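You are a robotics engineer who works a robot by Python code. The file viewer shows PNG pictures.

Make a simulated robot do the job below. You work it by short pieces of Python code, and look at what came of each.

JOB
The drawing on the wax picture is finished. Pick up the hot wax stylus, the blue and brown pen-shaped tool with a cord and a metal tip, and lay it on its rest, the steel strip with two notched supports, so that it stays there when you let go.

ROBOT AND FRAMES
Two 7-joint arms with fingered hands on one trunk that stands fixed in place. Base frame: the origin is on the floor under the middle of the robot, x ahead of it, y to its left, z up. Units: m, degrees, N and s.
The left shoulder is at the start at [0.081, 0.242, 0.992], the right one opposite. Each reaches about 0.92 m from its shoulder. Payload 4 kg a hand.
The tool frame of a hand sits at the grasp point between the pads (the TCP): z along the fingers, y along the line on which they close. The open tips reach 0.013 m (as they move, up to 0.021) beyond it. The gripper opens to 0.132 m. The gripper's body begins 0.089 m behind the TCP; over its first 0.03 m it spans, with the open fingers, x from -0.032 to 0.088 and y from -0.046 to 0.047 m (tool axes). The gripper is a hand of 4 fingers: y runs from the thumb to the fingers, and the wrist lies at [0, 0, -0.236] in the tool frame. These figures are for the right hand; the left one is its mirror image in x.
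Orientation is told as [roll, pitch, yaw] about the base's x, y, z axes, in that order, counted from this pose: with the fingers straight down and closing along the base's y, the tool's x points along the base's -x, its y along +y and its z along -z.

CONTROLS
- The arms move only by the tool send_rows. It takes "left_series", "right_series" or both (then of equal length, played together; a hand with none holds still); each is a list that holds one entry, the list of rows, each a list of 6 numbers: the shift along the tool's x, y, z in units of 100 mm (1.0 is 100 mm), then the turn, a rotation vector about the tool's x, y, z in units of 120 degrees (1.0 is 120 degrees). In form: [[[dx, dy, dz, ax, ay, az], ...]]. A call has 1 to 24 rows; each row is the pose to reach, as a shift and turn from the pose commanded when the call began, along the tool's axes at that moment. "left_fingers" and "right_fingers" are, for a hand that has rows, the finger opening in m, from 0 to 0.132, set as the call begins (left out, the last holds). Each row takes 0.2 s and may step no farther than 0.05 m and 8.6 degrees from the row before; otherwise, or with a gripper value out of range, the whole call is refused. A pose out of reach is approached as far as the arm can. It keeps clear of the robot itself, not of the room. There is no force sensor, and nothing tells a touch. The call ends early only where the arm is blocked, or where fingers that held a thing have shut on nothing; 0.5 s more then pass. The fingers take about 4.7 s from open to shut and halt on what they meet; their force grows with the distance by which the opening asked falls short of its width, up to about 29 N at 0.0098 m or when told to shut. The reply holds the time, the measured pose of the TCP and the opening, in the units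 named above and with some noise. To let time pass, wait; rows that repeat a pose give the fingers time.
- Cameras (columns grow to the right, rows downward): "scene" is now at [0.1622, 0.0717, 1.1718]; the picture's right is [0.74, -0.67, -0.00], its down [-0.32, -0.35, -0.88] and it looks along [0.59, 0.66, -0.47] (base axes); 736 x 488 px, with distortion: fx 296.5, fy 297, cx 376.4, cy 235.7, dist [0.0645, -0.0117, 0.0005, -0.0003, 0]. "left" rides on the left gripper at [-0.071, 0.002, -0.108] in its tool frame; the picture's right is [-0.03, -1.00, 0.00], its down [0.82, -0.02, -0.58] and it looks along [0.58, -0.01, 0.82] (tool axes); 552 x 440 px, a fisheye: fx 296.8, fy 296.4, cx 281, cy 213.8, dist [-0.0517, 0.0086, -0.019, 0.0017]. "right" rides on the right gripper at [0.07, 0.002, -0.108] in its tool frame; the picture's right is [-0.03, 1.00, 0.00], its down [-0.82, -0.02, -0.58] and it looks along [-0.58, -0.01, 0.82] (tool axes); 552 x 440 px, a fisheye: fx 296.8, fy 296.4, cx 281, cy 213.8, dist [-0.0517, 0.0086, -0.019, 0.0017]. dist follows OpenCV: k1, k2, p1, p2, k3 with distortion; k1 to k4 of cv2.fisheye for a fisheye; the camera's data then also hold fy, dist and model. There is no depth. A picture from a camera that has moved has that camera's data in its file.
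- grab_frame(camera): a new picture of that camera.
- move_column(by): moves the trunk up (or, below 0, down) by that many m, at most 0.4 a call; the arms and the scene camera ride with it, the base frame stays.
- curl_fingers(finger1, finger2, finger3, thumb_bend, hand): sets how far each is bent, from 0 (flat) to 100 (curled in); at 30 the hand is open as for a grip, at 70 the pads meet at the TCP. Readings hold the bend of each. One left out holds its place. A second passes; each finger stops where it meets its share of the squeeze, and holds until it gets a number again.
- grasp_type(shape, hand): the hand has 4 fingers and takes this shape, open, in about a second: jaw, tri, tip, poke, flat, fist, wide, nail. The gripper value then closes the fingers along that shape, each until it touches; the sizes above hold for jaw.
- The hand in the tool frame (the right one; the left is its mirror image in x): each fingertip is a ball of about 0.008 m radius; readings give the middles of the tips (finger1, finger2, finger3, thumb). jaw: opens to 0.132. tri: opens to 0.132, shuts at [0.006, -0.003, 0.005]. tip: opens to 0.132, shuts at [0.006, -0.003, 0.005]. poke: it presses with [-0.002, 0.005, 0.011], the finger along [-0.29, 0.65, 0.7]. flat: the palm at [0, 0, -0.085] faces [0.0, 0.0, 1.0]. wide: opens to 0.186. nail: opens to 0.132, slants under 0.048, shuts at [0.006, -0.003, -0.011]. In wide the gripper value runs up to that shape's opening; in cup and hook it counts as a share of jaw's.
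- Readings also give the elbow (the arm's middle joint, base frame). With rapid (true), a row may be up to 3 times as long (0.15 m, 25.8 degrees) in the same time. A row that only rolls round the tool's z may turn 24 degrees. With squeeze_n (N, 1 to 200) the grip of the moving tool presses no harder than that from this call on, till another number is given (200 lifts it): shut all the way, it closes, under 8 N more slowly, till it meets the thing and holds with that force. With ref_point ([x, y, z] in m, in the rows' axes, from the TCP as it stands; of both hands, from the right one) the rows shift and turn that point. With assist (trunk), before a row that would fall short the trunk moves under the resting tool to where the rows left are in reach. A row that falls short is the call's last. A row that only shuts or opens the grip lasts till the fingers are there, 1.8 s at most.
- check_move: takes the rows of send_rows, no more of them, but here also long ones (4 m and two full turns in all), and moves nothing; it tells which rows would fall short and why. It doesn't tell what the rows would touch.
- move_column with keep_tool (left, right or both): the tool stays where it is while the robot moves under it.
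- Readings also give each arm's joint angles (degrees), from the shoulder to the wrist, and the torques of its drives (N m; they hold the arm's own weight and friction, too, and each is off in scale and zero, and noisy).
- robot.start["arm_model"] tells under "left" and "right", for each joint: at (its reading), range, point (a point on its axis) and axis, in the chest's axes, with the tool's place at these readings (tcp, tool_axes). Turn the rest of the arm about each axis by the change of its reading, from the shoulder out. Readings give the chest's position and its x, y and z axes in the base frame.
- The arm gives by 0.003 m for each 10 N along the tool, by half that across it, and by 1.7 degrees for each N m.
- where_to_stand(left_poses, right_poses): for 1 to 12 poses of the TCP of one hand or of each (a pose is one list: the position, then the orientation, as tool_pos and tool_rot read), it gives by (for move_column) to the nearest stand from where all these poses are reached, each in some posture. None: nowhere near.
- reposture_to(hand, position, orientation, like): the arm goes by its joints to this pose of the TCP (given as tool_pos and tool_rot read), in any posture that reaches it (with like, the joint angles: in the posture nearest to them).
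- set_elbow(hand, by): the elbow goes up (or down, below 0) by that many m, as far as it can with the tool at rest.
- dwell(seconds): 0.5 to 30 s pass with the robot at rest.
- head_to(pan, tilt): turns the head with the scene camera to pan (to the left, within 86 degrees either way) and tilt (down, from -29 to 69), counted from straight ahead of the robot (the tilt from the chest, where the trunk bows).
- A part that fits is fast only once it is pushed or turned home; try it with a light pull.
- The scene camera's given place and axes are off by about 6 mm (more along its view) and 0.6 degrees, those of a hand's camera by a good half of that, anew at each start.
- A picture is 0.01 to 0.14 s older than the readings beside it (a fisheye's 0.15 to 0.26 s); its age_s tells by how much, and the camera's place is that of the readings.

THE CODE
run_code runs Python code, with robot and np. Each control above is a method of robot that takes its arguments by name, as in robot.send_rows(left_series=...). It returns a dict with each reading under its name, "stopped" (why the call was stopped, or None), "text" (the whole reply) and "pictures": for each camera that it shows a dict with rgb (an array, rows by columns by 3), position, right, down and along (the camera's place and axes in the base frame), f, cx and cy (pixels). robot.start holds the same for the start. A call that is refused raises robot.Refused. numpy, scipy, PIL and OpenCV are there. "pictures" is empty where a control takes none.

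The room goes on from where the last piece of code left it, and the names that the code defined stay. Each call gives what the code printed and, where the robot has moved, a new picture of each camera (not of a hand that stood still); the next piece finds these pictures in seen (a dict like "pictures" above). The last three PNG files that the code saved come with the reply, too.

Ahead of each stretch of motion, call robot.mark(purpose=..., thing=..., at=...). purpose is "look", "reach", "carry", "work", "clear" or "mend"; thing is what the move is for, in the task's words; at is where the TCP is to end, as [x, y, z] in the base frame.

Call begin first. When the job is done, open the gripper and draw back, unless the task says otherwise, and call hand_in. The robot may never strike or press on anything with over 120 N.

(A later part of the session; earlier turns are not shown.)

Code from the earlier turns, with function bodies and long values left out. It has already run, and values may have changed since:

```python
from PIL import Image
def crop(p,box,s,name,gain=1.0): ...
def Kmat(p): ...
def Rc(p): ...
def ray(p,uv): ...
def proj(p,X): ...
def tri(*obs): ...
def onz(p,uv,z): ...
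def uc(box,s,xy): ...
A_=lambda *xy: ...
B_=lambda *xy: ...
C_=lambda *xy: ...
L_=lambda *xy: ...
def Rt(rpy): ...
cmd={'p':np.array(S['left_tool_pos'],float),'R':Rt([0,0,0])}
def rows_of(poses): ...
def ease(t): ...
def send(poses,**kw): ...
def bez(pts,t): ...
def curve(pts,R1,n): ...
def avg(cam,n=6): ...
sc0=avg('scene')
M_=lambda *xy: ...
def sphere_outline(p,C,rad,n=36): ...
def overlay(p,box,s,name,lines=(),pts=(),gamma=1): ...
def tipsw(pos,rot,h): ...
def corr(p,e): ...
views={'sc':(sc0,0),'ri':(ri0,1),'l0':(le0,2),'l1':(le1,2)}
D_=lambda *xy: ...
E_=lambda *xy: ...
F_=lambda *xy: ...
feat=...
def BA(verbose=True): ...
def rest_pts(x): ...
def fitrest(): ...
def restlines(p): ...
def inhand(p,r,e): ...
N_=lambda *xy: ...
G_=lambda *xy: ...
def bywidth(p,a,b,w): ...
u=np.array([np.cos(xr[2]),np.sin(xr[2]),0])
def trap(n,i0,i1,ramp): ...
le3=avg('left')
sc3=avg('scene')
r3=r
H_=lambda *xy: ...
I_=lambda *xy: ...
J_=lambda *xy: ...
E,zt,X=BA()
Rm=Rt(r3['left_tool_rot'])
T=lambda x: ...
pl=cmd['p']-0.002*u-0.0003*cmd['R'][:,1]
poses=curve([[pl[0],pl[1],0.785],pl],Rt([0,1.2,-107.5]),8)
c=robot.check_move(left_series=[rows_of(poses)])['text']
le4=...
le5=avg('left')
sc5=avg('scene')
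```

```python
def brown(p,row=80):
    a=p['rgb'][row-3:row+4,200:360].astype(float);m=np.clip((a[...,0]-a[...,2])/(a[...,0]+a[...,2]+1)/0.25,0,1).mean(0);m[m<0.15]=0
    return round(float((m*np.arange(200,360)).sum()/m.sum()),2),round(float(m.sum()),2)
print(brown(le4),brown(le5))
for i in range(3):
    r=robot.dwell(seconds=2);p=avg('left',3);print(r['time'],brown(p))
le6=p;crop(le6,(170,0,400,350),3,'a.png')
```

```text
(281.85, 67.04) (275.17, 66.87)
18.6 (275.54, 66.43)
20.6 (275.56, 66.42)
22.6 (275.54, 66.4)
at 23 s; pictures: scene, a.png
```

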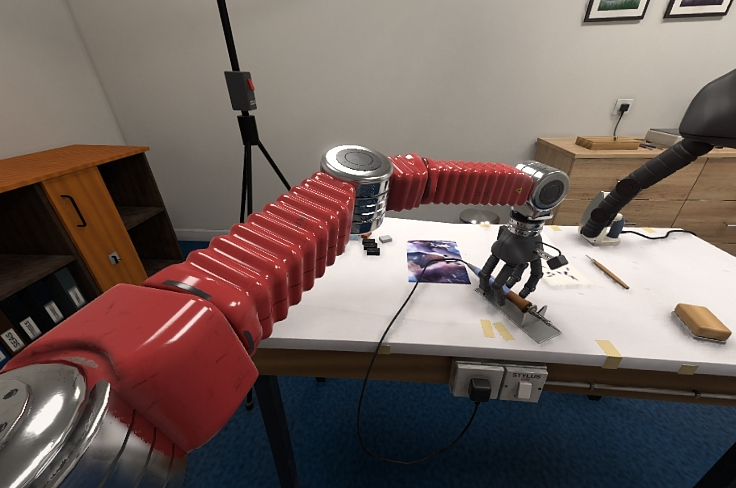

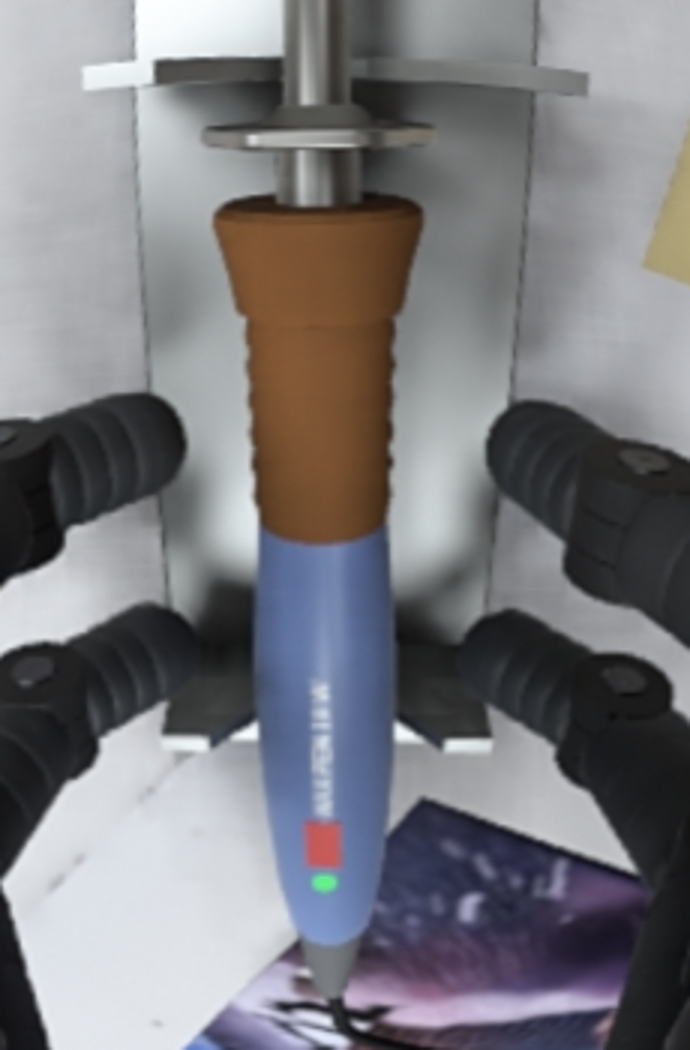

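```python
K_=lambda *xy:uc((170,0),3,xy)
l6=corr(le6,E[2]);l4=corr(le4,E[2]);l3=corr(le3,E[2]);s6=corr(sc5,E[0])
w=np.linalg.norm(X['peakRfar']-X['peakRnear'])+0.001
for nm,l,a,b,c,d in [('held',l4,(88,77),(585,83),(222,133),(452,137)),('free',l6,(82,78),(589,84),(202,134),(437,137))]:
    top=bywidth(l,K_(*a),K_(*b),w);o=l['position'];hd=np.linalg.norm(top-o);top=o+(top-o)*np.sqrt(1-(w/2/hd)**2)
    disc=bywidth(l,K_(*c),K_(*d),0.028)
    print(nm,top,disc,disc-top)
print('V half width',np.linalg.norm(onz(l6,K_(154,72),top[2])-onz(l6,K_(518,77),top[2]))/2)
print(tri((s6,uc((440,250),8,(742,482))),(l6,K_(319,136))))
print(r['left_tool_pos'],r['left_width'])
```

```text
held [0.6812 0.2    0.7785] [0.6836 0.2087 0.7691] [ 0.0024  0.0087 -0.0094]
free [0.681  0.1994 0.7782] [0.6852 0.2074 0.769 ] [ 0.0043  0.0079 -0.0092]
V half width 0.019966477233002645
(array([0.6855, 0.2075, 0.7684]), [0.0003407496949221674, 0.0003407496949222071])
[0.7018, 0.2686, 0.7681] 0.0431
at 23 s; pictures: none, as the robot has not moved
```

```python
up=cmd['p']-0.14*cmd['R'][:,2]
poses=curve([up],cmd['R'],10)
c=robot.check_move(left_series=[rows_of(poses)])['text'];print(c)
if c.startswith('every row'):
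    robot.mark(purpose='clear',thing='hot wax stylus',at=up.tolist())
    r=send(poses,left_fingers=0.1)
    le7=avg('left');sc7=avg('scene')
    crop(le7,(180,0,400,240),4,'a.png')
    crop(sc7,(440,250,580,355),8,'b.png')
    Image.fromarray(np.vstack([sc0['rgb'][200:488,180:736],sc7['rgb'][200:488,180:736]])).resize((1112,1152),Image.BICUBIC).save('c.png')
```

```text
every row is in reach
left fingertips at the last pose, as now bent (base frame): [[0.723, 0.242, 0.904], [0.734, 0.276, 0.905], [0.679, 0.293, 0.905], [0.668, 0.259, 0.904]]
stopped None
time 24.9
left_tool_pos [0.7005, 0.2655, 0.9096]
left_tool_rot [-0.3, 1.0, -107.4]
left_width 0.097
left_bend [40.0, 40.0, 40.0, 41.0]
left_fingertips [[-0.018, 0.0583, 0.0049], [0.0182, 0.0592, 0.0049], [0.0181, -0.0579, 0.0049], [-0.0184, -0.0577, 0.0048]]
left_joint angles [123.4, 26.3, -103.1, 52.4, -74.6, 97.8, -172.5]
left_joint torques [16.84, -0.42, 4.9, -2.07, -0.11, 0.25, -0.04]
left_elbow [0.3959, 0.3744, 1.0973]
chest position [0.0639, 0.0003, 0.9961]
at 25 s; pictures: scene, left, a.png, b.png, c.png
```

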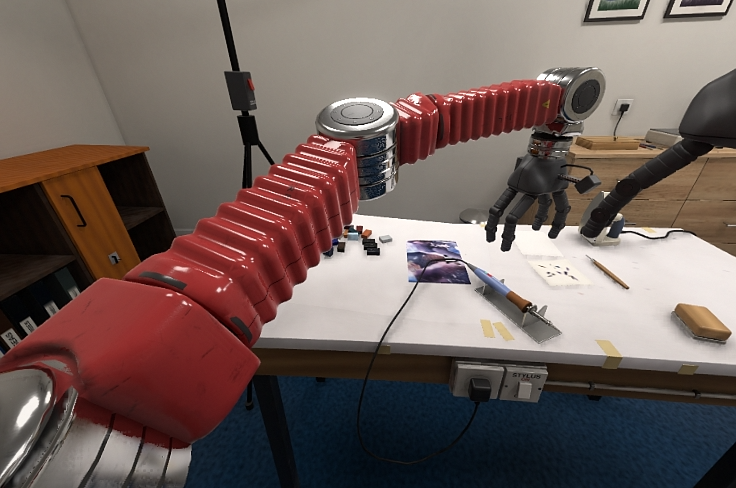

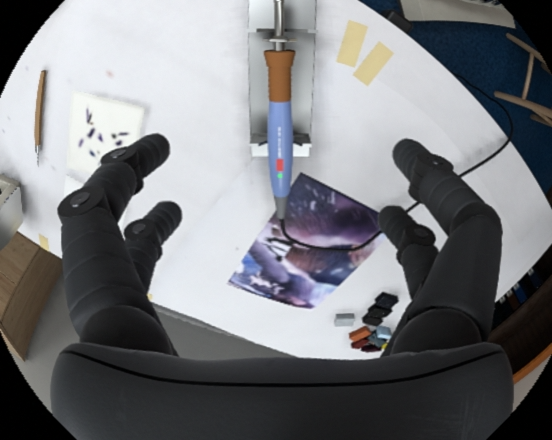

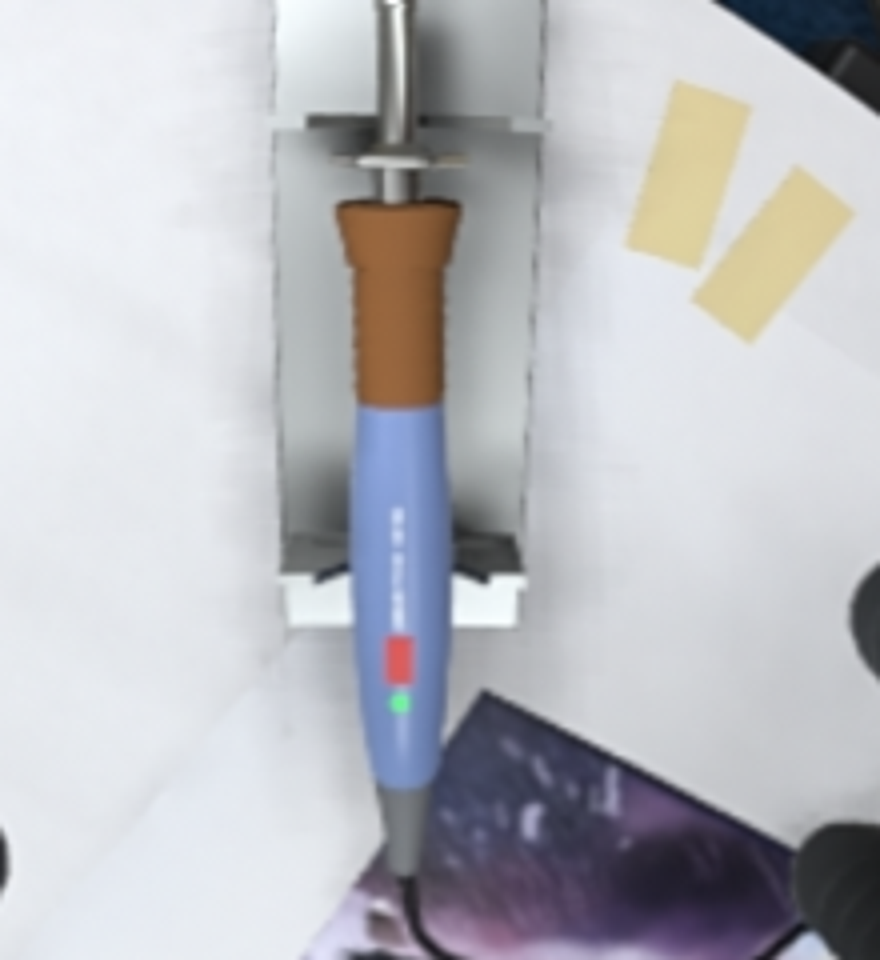

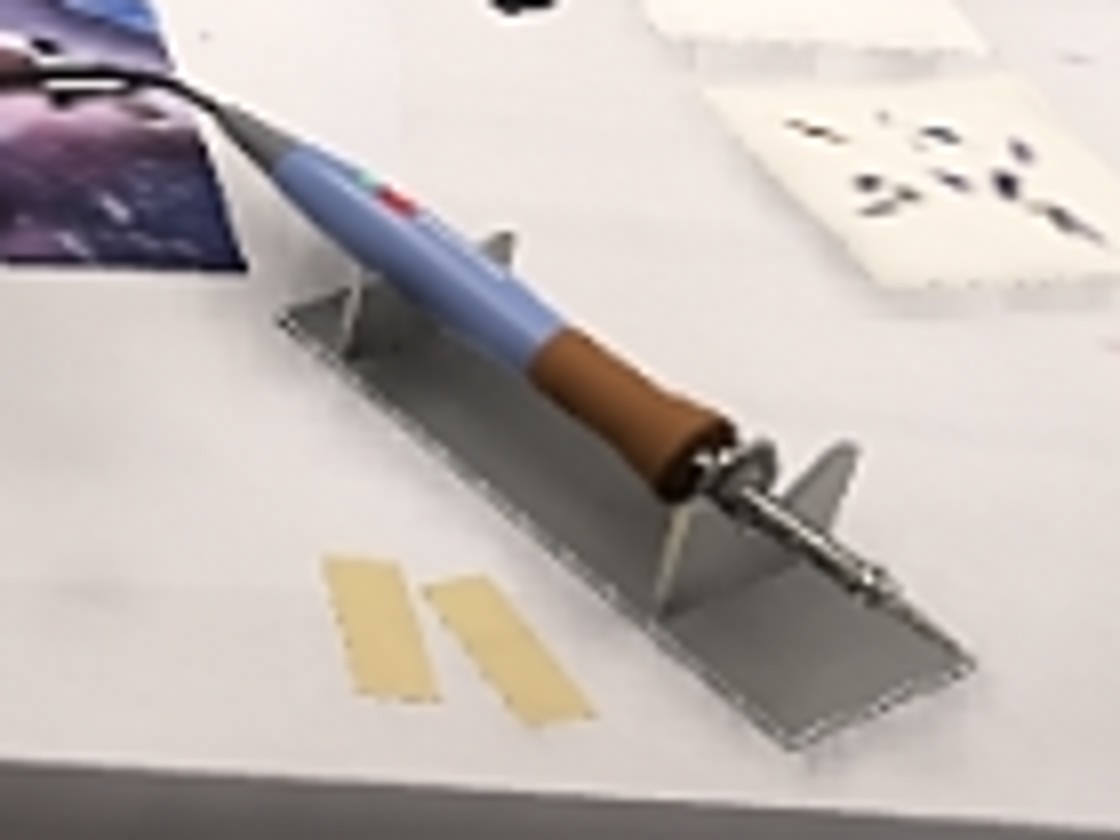

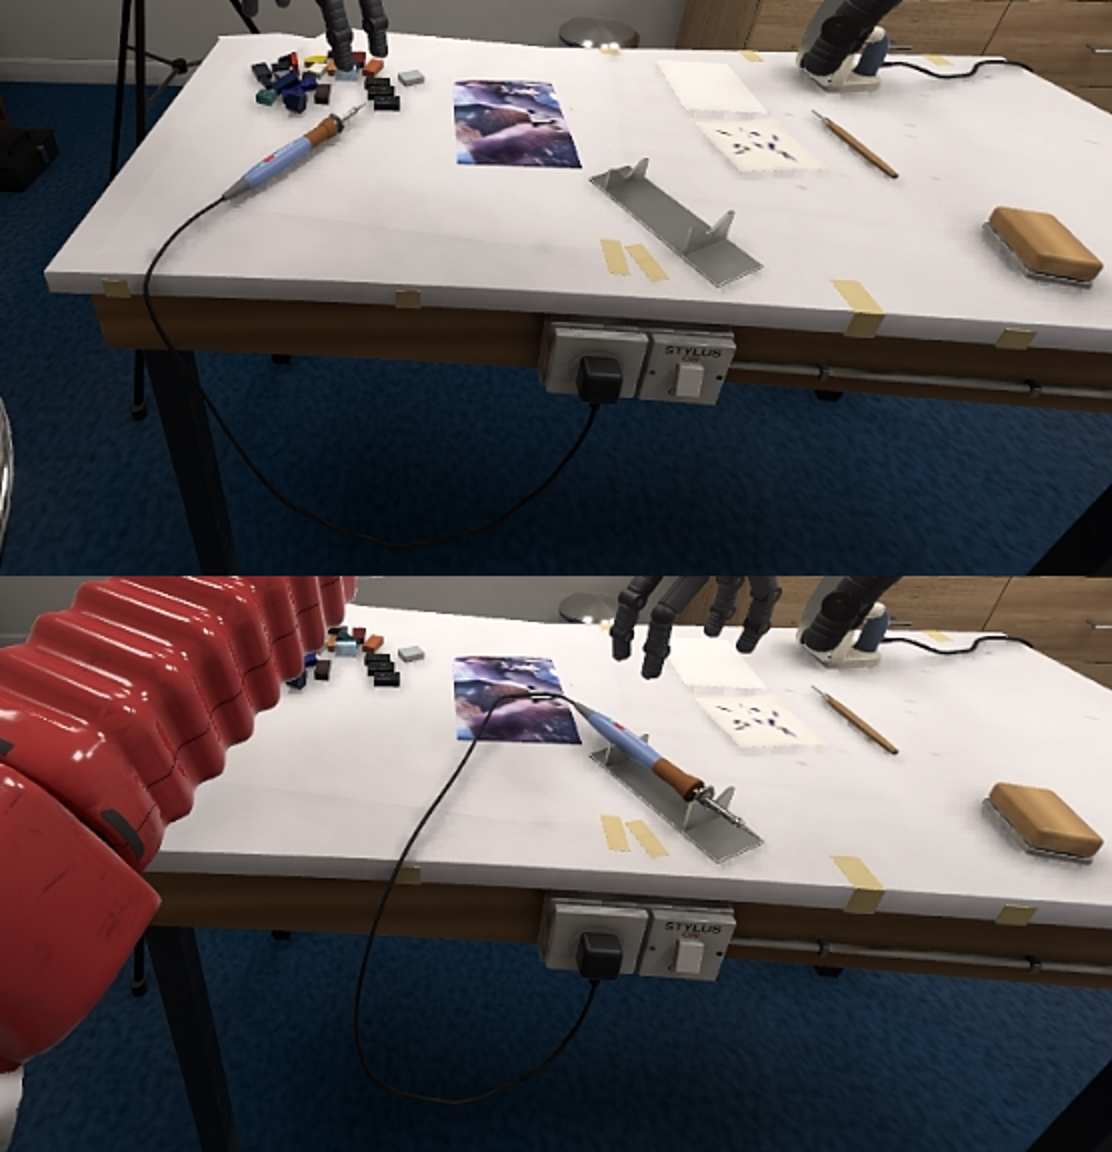

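Request:
hand_in()

```text
Handed in.
```

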